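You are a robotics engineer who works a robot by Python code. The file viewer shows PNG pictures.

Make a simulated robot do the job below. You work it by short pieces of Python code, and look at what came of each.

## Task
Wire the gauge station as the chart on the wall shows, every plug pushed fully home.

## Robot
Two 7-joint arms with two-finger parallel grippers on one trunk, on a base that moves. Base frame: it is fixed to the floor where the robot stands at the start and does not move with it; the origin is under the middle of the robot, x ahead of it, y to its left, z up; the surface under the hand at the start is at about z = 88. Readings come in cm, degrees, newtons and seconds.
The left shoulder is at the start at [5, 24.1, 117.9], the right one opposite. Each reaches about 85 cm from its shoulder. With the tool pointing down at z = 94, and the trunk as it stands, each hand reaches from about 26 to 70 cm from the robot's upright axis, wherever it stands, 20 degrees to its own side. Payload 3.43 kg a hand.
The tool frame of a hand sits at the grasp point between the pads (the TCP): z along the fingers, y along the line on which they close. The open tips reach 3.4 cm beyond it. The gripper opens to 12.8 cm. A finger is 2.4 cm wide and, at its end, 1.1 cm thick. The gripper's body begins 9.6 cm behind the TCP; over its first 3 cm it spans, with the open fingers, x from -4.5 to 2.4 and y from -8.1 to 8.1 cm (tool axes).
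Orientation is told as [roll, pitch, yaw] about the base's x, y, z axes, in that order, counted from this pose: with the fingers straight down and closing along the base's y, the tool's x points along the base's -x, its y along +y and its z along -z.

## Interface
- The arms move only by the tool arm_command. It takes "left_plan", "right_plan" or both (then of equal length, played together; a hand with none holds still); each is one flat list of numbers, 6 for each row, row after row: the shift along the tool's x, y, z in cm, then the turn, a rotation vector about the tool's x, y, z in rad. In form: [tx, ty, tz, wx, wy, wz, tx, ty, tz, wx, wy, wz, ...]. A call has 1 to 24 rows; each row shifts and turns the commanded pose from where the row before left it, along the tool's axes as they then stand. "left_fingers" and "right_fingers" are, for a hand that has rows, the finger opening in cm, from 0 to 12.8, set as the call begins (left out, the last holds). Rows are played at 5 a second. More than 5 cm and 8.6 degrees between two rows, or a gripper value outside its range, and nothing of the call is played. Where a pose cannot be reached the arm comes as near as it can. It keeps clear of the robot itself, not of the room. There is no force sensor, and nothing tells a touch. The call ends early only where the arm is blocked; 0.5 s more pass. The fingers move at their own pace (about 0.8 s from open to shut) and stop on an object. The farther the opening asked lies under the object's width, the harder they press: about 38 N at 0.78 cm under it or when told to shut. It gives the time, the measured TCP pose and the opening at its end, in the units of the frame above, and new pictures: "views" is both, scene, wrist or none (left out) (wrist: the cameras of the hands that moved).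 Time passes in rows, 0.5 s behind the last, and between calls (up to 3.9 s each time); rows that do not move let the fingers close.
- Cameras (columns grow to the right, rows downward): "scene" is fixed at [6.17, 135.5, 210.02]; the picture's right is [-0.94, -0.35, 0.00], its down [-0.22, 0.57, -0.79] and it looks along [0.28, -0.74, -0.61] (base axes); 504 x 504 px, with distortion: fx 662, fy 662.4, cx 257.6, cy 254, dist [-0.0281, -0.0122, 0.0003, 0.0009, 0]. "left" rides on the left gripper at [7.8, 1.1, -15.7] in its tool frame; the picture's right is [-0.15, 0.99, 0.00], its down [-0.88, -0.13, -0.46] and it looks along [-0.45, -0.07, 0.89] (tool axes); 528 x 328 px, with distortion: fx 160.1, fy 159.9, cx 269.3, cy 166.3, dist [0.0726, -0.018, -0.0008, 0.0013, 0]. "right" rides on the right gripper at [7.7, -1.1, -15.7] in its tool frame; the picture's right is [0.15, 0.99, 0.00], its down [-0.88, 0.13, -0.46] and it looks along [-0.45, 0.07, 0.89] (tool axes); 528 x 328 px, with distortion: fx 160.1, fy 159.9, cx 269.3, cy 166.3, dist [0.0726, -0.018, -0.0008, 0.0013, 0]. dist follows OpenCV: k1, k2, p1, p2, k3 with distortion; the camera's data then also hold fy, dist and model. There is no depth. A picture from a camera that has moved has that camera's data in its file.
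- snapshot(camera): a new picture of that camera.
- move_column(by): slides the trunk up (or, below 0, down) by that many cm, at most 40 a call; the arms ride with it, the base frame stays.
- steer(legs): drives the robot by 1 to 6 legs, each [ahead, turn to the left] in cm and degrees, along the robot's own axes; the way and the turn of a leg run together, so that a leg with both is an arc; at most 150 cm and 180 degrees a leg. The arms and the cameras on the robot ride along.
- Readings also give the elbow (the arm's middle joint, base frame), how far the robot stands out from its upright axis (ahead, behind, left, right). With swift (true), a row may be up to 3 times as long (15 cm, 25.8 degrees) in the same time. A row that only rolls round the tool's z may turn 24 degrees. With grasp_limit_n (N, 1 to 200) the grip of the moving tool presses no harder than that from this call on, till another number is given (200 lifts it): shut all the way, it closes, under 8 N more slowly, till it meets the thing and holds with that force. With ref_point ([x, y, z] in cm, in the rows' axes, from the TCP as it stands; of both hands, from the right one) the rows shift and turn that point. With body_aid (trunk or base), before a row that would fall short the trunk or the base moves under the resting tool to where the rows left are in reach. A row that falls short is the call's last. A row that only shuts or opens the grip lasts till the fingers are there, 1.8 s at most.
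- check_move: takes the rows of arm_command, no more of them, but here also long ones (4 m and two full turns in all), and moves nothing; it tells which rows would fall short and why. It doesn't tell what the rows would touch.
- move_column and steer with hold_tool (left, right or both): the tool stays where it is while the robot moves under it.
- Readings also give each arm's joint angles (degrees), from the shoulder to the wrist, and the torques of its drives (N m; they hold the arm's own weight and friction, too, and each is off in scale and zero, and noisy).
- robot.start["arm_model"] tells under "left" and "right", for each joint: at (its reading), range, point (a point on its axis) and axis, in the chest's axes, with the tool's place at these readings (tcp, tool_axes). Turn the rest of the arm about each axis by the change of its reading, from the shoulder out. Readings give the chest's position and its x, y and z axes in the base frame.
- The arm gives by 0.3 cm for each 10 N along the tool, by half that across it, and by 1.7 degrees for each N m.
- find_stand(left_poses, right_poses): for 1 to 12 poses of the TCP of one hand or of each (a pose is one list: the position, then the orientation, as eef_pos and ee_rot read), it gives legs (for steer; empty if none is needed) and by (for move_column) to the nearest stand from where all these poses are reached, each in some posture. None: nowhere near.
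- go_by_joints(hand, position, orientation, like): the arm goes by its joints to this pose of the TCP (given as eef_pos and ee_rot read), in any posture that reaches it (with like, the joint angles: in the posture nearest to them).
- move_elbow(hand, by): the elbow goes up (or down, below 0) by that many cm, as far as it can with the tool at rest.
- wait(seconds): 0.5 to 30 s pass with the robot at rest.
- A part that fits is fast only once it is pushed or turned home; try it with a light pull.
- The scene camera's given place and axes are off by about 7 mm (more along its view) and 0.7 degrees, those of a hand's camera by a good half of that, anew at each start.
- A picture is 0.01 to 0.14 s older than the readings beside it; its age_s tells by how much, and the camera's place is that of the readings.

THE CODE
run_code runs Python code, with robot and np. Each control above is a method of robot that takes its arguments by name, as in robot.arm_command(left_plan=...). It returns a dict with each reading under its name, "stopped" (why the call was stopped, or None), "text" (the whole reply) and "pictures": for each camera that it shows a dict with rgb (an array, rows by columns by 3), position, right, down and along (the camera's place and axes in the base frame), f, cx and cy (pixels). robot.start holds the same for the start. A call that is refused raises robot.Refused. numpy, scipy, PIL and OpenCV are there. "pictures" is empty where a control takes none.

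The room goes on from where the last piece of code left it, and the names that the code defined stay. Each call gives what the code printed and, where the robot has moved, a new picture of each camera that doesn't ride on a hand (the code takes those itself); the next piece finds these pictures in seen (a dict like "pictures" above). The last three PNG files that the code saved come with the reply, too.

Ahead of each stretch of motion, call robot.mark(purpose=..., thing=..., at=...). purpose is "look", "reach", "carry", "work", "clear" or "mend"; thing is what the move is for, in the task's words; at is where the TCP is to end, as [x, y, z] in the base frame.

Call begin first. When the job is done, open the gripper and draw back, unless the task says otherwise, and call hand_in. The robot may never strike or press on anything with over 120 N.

Request:
begin()

```text
The code runs in /workdir/runs/start0.
t: 0.0
left_eef_pos: [39.57, 19.58, 113.09]
left_ee_rot: [-0.2, 0.0, 0.1]
left_opening: 12.76
left_joint angles: [115.4, 45.7, -86.1, 107.0, 114.1, -105.3, 65.3]
left_joint torques: [13.42, -1.52, 7.38, -3.05, -0.2, -0.13, -0.06]
left_elbow: [25.88, 44.73, 127.94]
right_eef_pos: [40.28, -17.62, 119.41]
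right_ee_rot: [0.1, -0.1, -0.2]
right_opening: 12.79
right_joint angles: [115.6, 37.6, -76.7, 96.0, -64.6, 115.2, -113.4]
right_joint torques: [11.32, -1.17, 5.0, -1.35, 0.06, 0.01, 0.03]
right_elbow: [27.99, -41.65, 129.3]
trunk travel left (down, up): [-35.0, 5.1]
robot x, y, heading: [-0.4, 0.22, -0.3]
stands out: [44.8, 28.0, 51.1, 48.3]
chest position: [-0.07, 0.0, 117.83]
chest axes: [[1.0, 0.0, 0.0], [0.0, 1.0, 0.0], [0.0, 0.0, 1.0]]
at 0 s; pictures: scene
```

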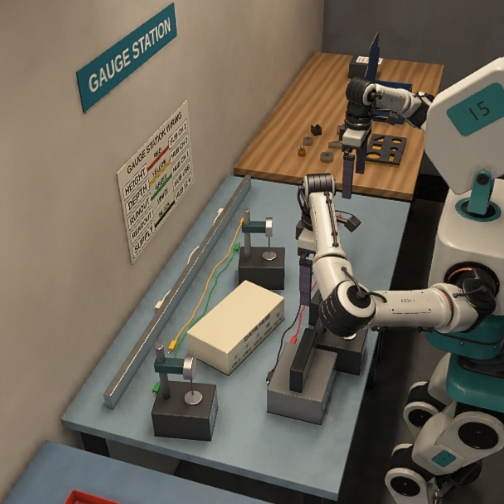

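```python
from PIL import Image
import cv2, json
print(robot.start.keys())
print(robot.start['arm_model'])
P={}
for c in ['scene','left','right']:
    r=robot.snapshot(camera=c)
    print(r.keys(), r['text'])
    p=r['pictures'][c]; P[c]=p
    print({k:v for k,v in p.items() if k!='rgb'})
    Image.fromarray(p['rgb']).resize((p['rgb'].shape[1]*3,p['rgb'].shape[0]*3),Image.LANCZOS).save(f'{c}.png')
```

```text
dict_keys(['stopped', 'text', 't', 'left_eef_pos', 'left_ee_rot', 'left_opening', 'left_joint angles', 'left_joint torques', 'left_elbow', 'right_eef_pos', 'right_ee_rot', 'right_opening', 'right_joint angles', 'right_joint torques', 'right_elbow', 'trunk travel left (down, up)', 'robot x, y, heading', 'stands out', 'chest position', 'chest axes', 'pictures', 'arm_model'])
{'left': {'at': [115.36, 45.72, -86.06, 107.02, 114.12, -105.26, 65.35], 'range': [[-66.0, 170.0], [-23.0, 147.0], [-147.0, 147.0], [2.0, 144.0], [-164.0, 164.0], [-115.0, 115.0], [-172.0, 172.0]], 'point': [[5.0, 17.67, 0.0], [5.0, 24.11, 0.0], [10.87, 30.77, 2.78], [25.79, 44.91, 10.01], [31.24, 37.47, 13.33], [39.49, 19.61, 18.72], [39.49, 19.6, 13.22]], 'axis': [[0.0, -1.0, 0.0], [-0.4283, 0.0, 0.9036], [-0.6309, -0.7159, -0.299], [0.4717, -0.0479, -0.8804], [-0.4043, 0.8756, -0.2643], [-0.908, -0.4191, 0.0005], [0.0, 0.0013, 1.0]], 'slides': [False, False, False, False, False, False, False], 'tcp': [39.49, 19.58, -4.88], 'tool_axes': [[-1.0, -0.0021, 0.0], [-0.0021, 1.0, -0.0013], [0.0, -0.0013, -1.0]]}, 'right': {'at': [115.62, 37.65, -76.66, 95.97, -64.58, 115.16, -113.37], 'range': [[-66.0, 170.0], [-23.0, 147.0], [-147.0, 147.0], [2.0, 144.0], [-164.0, 164.0], [-115.0, 115.0], [-172.0, 172.0]], 'point': [[5.0, -17.68, 0.0], [5.0, -24.12, 0.0], [11.64, -29.8, 3.18], [28.0, -41.51, 11.54],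 [32.97, -34.6, 16.42], [40.3, -17.67, 25.13], [40.31, -17.66, 19.63]], 'axis': [[0.0, -1.0, 0.0], [0.4324, 0.0, -0.9017], [0.7139, -0.6108, 0.3423], [-0.5478, -0.1827, 0.8165], [0.3595, 0.8298, 0.4269], [-0.9174, 0.3979, -0.0007], [0.0014, 0.0014, -1.0]], 'slides': [False, False, False, False, False, False, False], 'tcp': [40.33, -17.64, 1.53], 'tool_axes': [[-1.0, 0.0013, -0.0014], [0.0013, 1.0, 0.0014], [0.0014, 0.0014, -1.0]]}}
dict_keys(['stopped', 'text', 'taken', 'pictures']) taken
{'position': array([  6.17, 135.5 , 210.02]), 'right': array([-0.9354, -0.3536,  0.    ]), 'down': array([-0.2151,  0.569 , -0.7937]), 'along': array([ 0.2806, -0.7424, -0.6083]), 'f': 662.0, 'cx': 257.6, 'cy': 254.0, 'fy': 662.4, 'dist': array([-0.0281, -0.0122,  0.0003,  0.0009,  0.    ]), 'model': 'radial', 'age_s': 0.106}
dict_keys(['stopped', 'text', 'taken', 'pictures']) taken
{'position': array([ 31.64,  20.71, 128.68]), 'right': array([ 1.449e-01,  9.894e-01, -4.000e-04]), 'down': array([ 0.8807, -0.1288,  0.4559]), 'along': array([ 0.451 , -0.0663, -0.89  ]), 'f': 160.1, 'cx': 269.3, 'cy': 166.3, 'fy': 159.9, 'dist': array([ 0.0726, -0.018 , -0.0008,  0.0013,  0.    ]), 'model': 'radial', 'age_s': 0.118}
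dict_keys(['stopped', 'text', 'taken', 'pictures']) taken
{'position': array([ 32.5 , -18.78, 135.1 ]), 'right': array([-0.1448,  0.9894,  0.    ]), 'down': array([0.8809, 0.1289, 0.4554]), 'along': array([ 0.4506,  0.066 , -0.8903]), 'f': 160.1, 'cx': 269.3, 'cy': 166.3, 'fy': 159.9, 'dist': array([ 0.0726, -0.018 , -0.0008,  0.0013,  0.    ]), 'model': 'radial', 'age_s': 0.117}
at 0 s; pictures: scene.png, left.png, right.png
```

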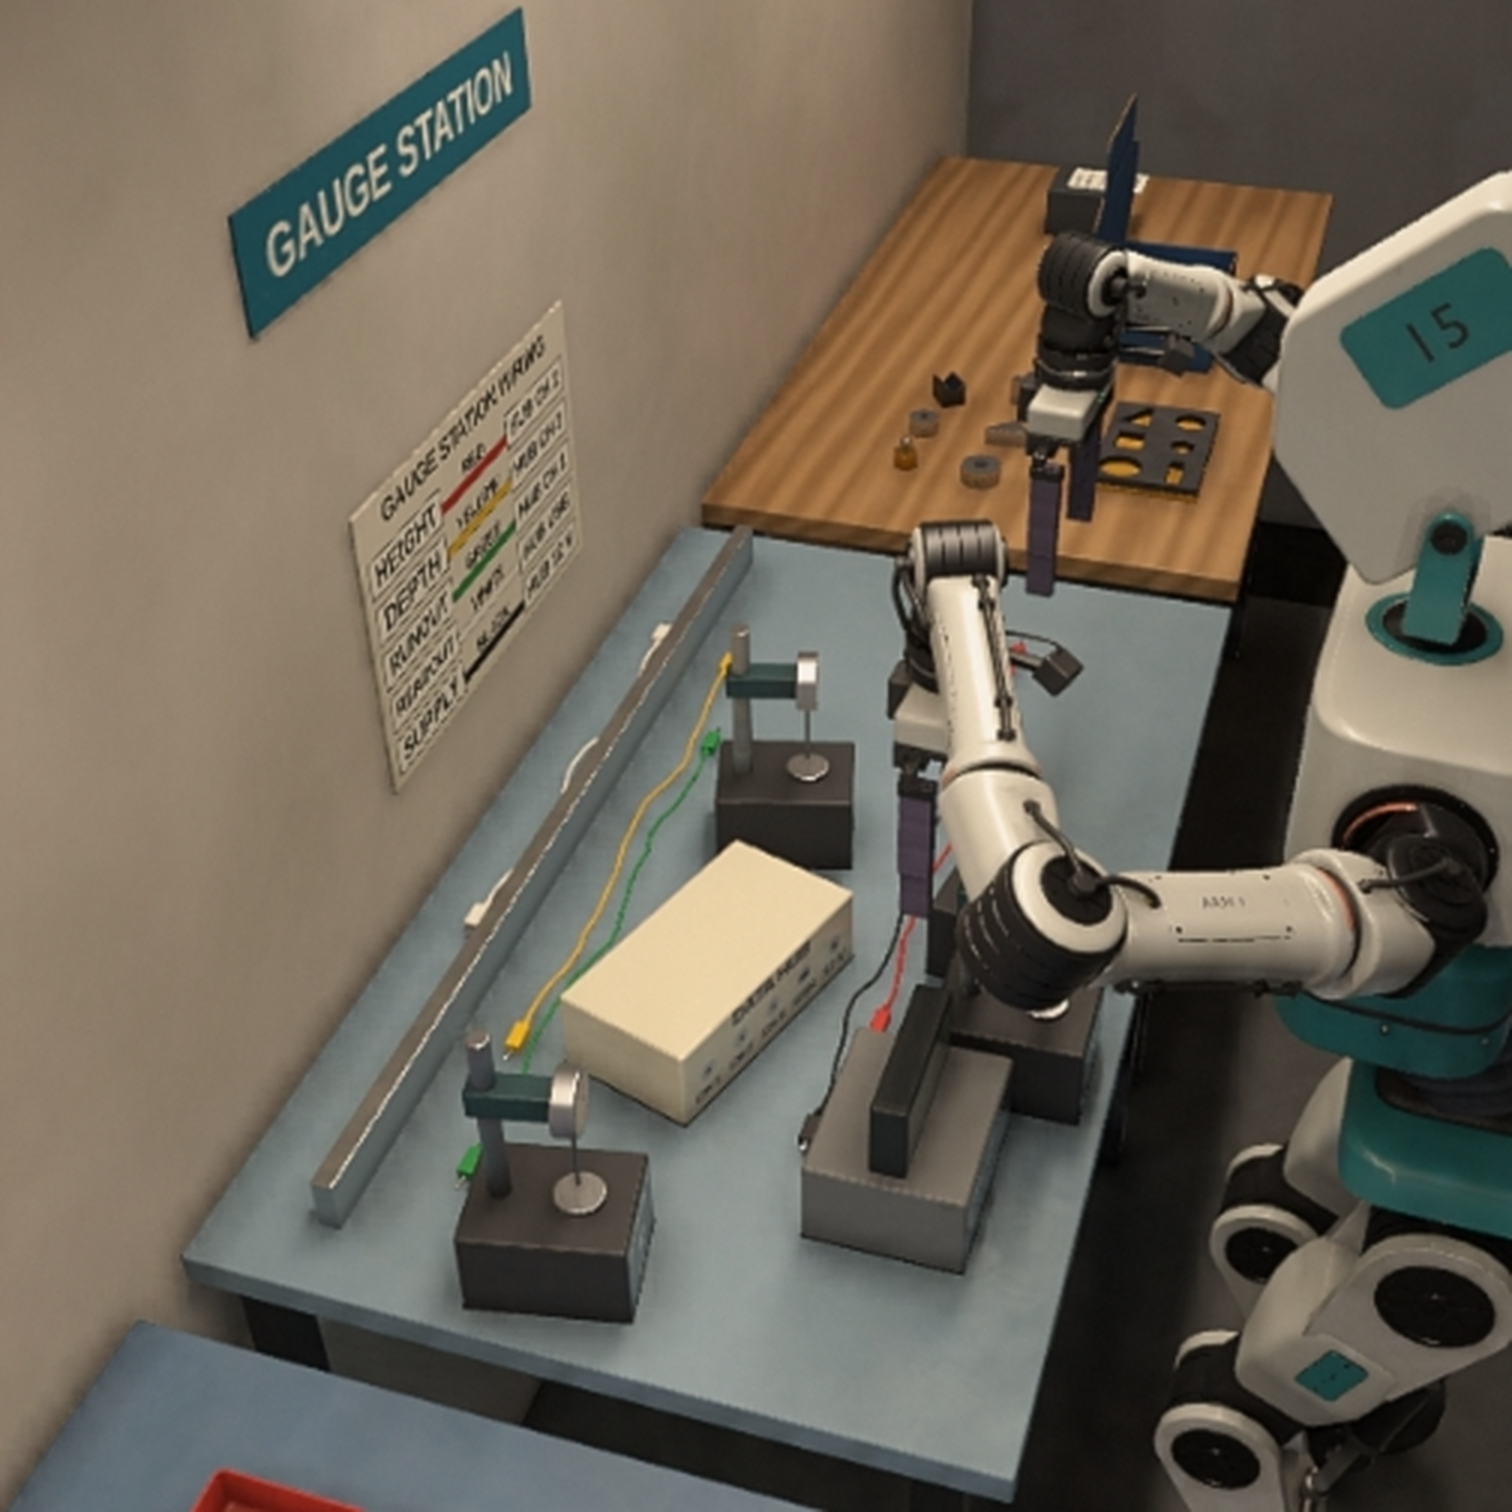

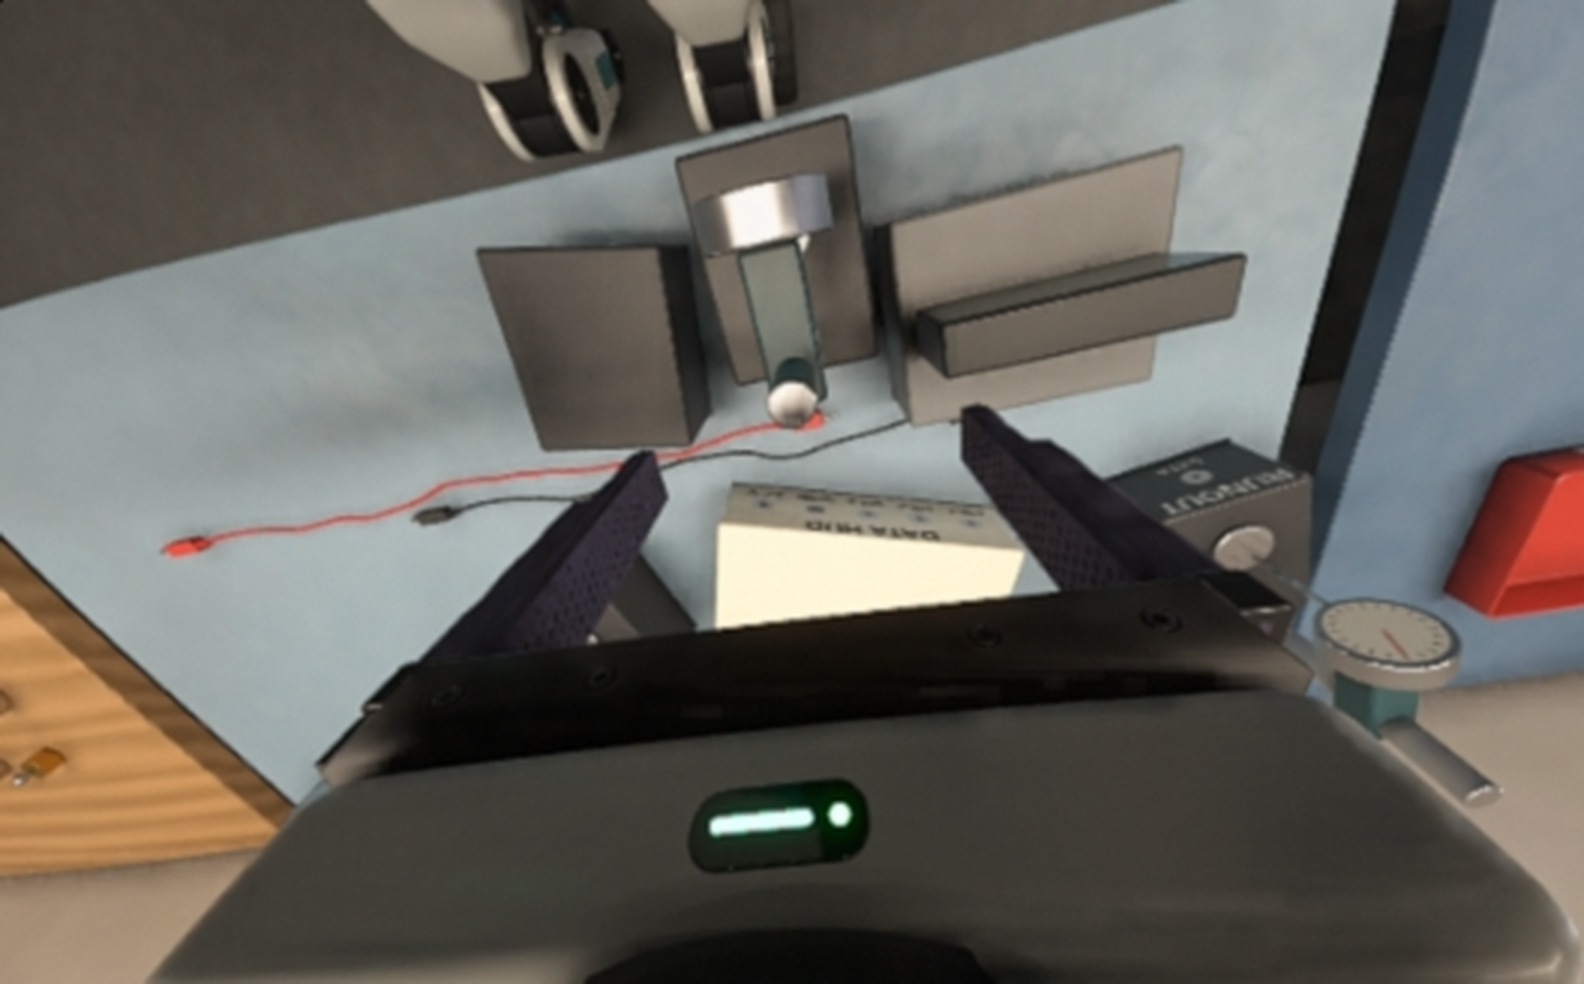

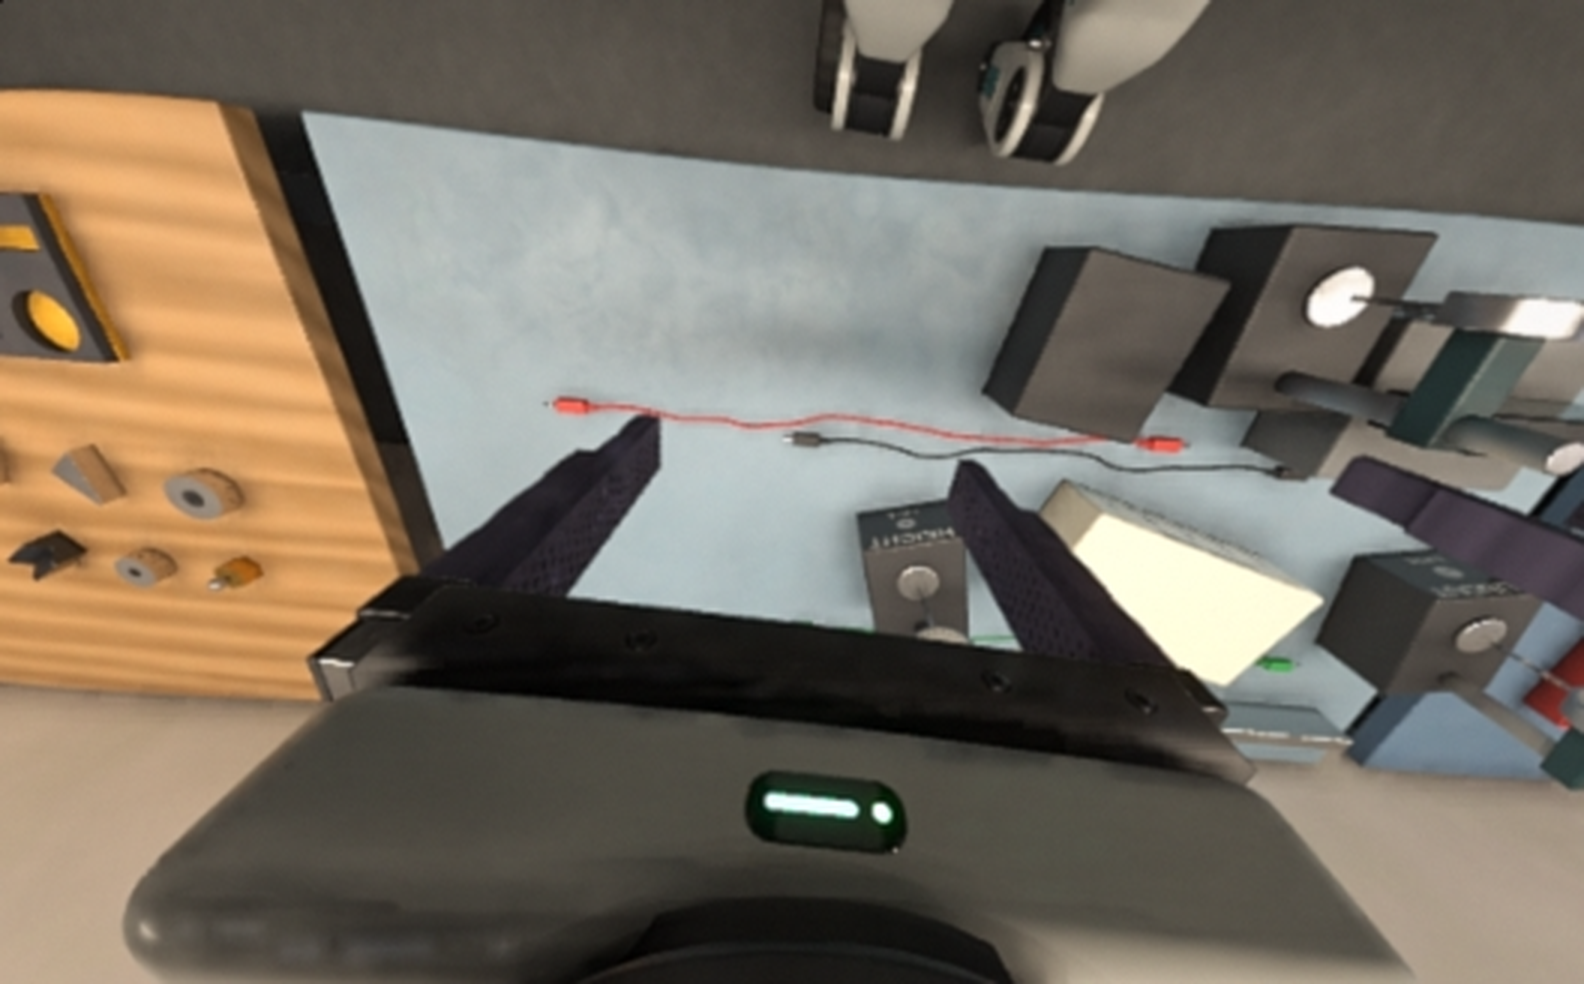

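```python
from scipy.spatial.transform import Rotation as Rot
def K_(p): return np.array([[p['f'],0,p['cx']],[0,p['fy'],p['cy']],[0,0,1.]])
def Rc(p):
    M=np.array([p['right'],p['down'],p['along']],float)
    u,s,vt=np.linalg.svd(M); return u@vt
def proj(p,X):
    X=np.atleast_2d(np.array(X,float)); Xc=(X-p['position'])@Rc(p).T
    x=Xc[:,0]/Xc[:,2]; y=Xc[:,1]/Xc[:,2]; k1,k2,p1,p2,k3=p['dist']; r2=x*x+y*y
    r2c=np.minimum(r2,4.5)
    d=1+k1*r2c+k2*r2c**2
    xd=x*d+2*p1*x*y+p2*(r2+2*x*x); yd=y*d+p1*(r2+2*y*y)+2*p2*x*y
    out=np.stack([p['f']*xd+p['cx'],p['fy']*yd+p['cy']],1)
    out[Xc[:,2]<=0]=-1000
    return out
def ray(p,uv):
    n=cv2.undistortPointsIter(np.array(uv,float).reshape(1,1,2),K_(p),np.array(p['dist']),None,None,(3,100,1e-9)).ravel()
    d=Rc(p).T@np.array([n[0],n[1],1]); return d/np.linalg.norm(d)
def onz(p,uv,z):
    d=ray(p,uv); return p['position']+d*(z-p['position'][2])/d[2]
def onplane(p,uv,o,n):
    d=ray(p,uv); n=np.array(n,float); return p['position']+d*((np.array(o)-p['position'])@n)/(d@n)
def tri(obs):
    A=np.zeros((3,3));b=np.zeros(3)
    for p,uv in obs:
        d=ray(p,uv);M=np.eye(3)-np.outer(d,d);A+=M;b+=M@p['position']
    X=np.linalg.solve(A,b)
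    return X,[np.round(proj(p,X)[0]-uv,1) for p,uv in obs]
def rect(p,o,ex,ey,w,h,res):
    u,v=np.meshgrid(np.arange(int(w*res))/res,np.arange(int(h*res))/res)
    X=np.array(o,float)+u[...,None]*np.array(ex,float)+v[...,None]*np.array(ey,float)
    uv=proj(p,X.reshape(-1,3)).reshape(u.shape+(2,)).astype(np.float32)
    return cv2.remap(p['rgb'],uv[...,0],uv[...,1],cv2.INTER_CUBIC)
def crop(p,x0,y0,x1,y1,s,name=None,grid=True,gam=1.0):
    from PIL import ImageDraw
    a=p['rgb'][y0:y1,x0:x1]
    if gam!=1: a=(255*(a/255.)**gam).astype(np.uint8)
    im=Image.fromarray(a).resize(((x1-x0)*s,(y1-y0)*s),Image.BICUBIC)
    if grid:
        d=ImageDraw.Draw(im); st=10 if s>=6 else 20
        for x in range((x0//st+1)*st,x1,st):
            X=(x-x0+.5)*s; d.line([X,0,X,8],fill=(255,0,255)); d.text((X+2,8),str(x),fill=(255,0,255))
        for y in range((y0//st+1)*st,y1,st):
            Y=(y-y0+.5)*s; d.line([0,Y,8,Y],fill=(255,0,255)); d.text((10,Y-5),str(y),fill=(255,0,255))
    if name: im.save(name)
    return im
S0=P['scene'];L0=P['left'];R0=P['right']
src=np.float32([[349,519],[561,299],[582,552],[396,792]])/3-1/3
H=cv2.getPerspectiveTransform(src,np.float32([[0,0],[1200,0],[1200,900],[0,900]]))
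Image.fromarray(cv2.warpPerspective(S0['rgb'],H,(1200,900),flags=cv2.INTER_LANCZOS4)).save('chart.png')
crop(S0,130,190,380,450,6,'s.png')
# table top views : x up, y left
ims=[rect(p,[95,65,88],[0,-1,0],[-1,0,0],130,75,8) for p in (S0,L0,R0)]
Image.fromarray(np.vstack(ims)).save('top.png')
```

```text
at 0 s; pictures: chart.png, s.png, top.png
```

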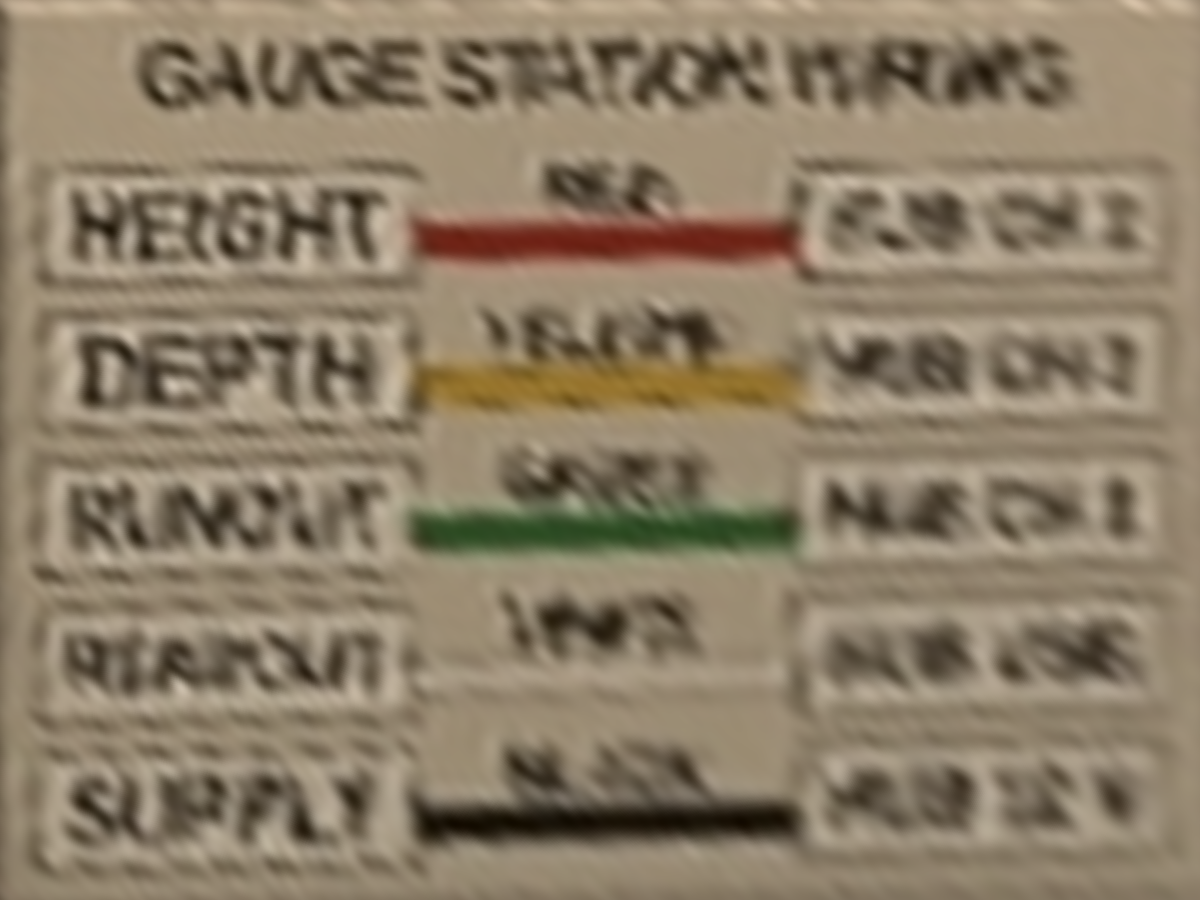

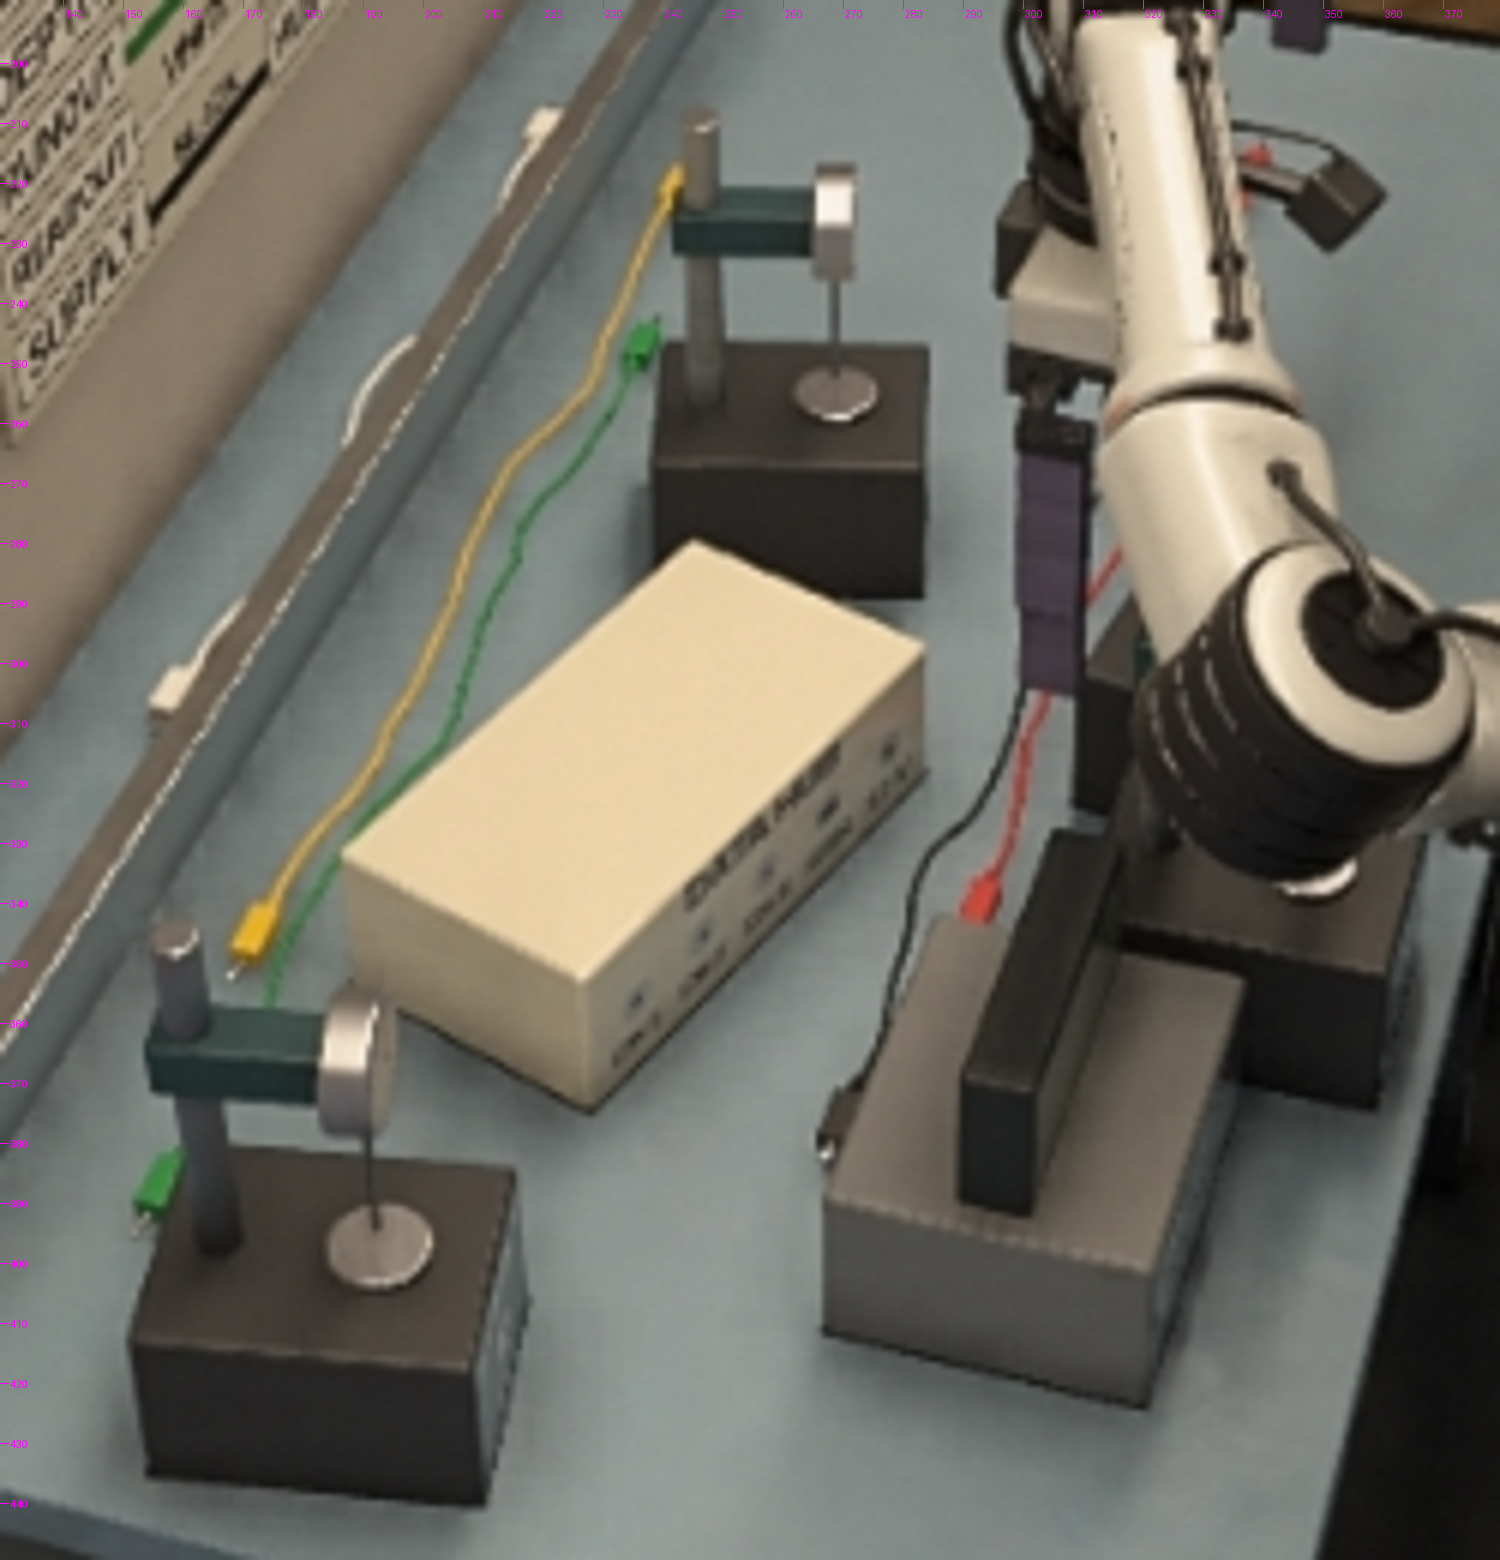

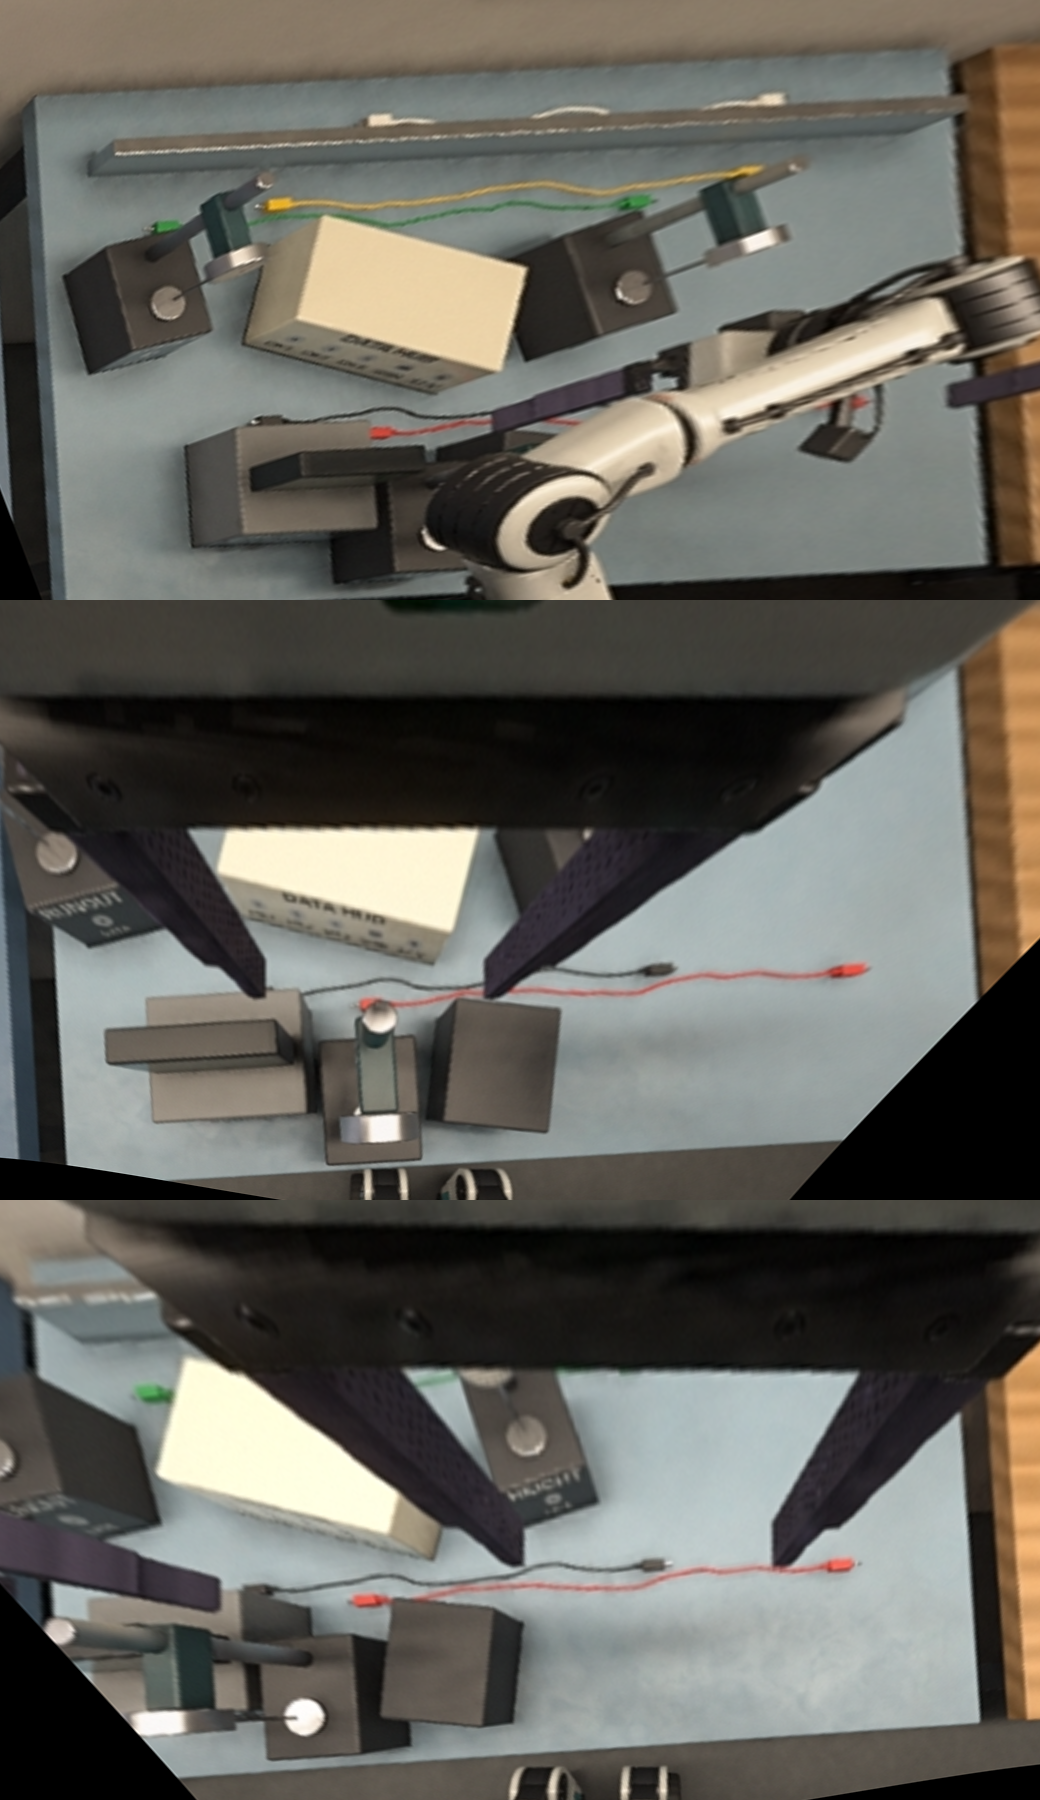

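```python
crop(L0,150,25,330,215,8,'a.png',gam=0.8)
crop(L0,280,35,510,280,6,'b.png',gam=0.8)
crop(R0,270,65,528,265,6,'c.png',gam=0.8)
```

```text
at 0 s; pictures: a.png, b.png, c.png
```

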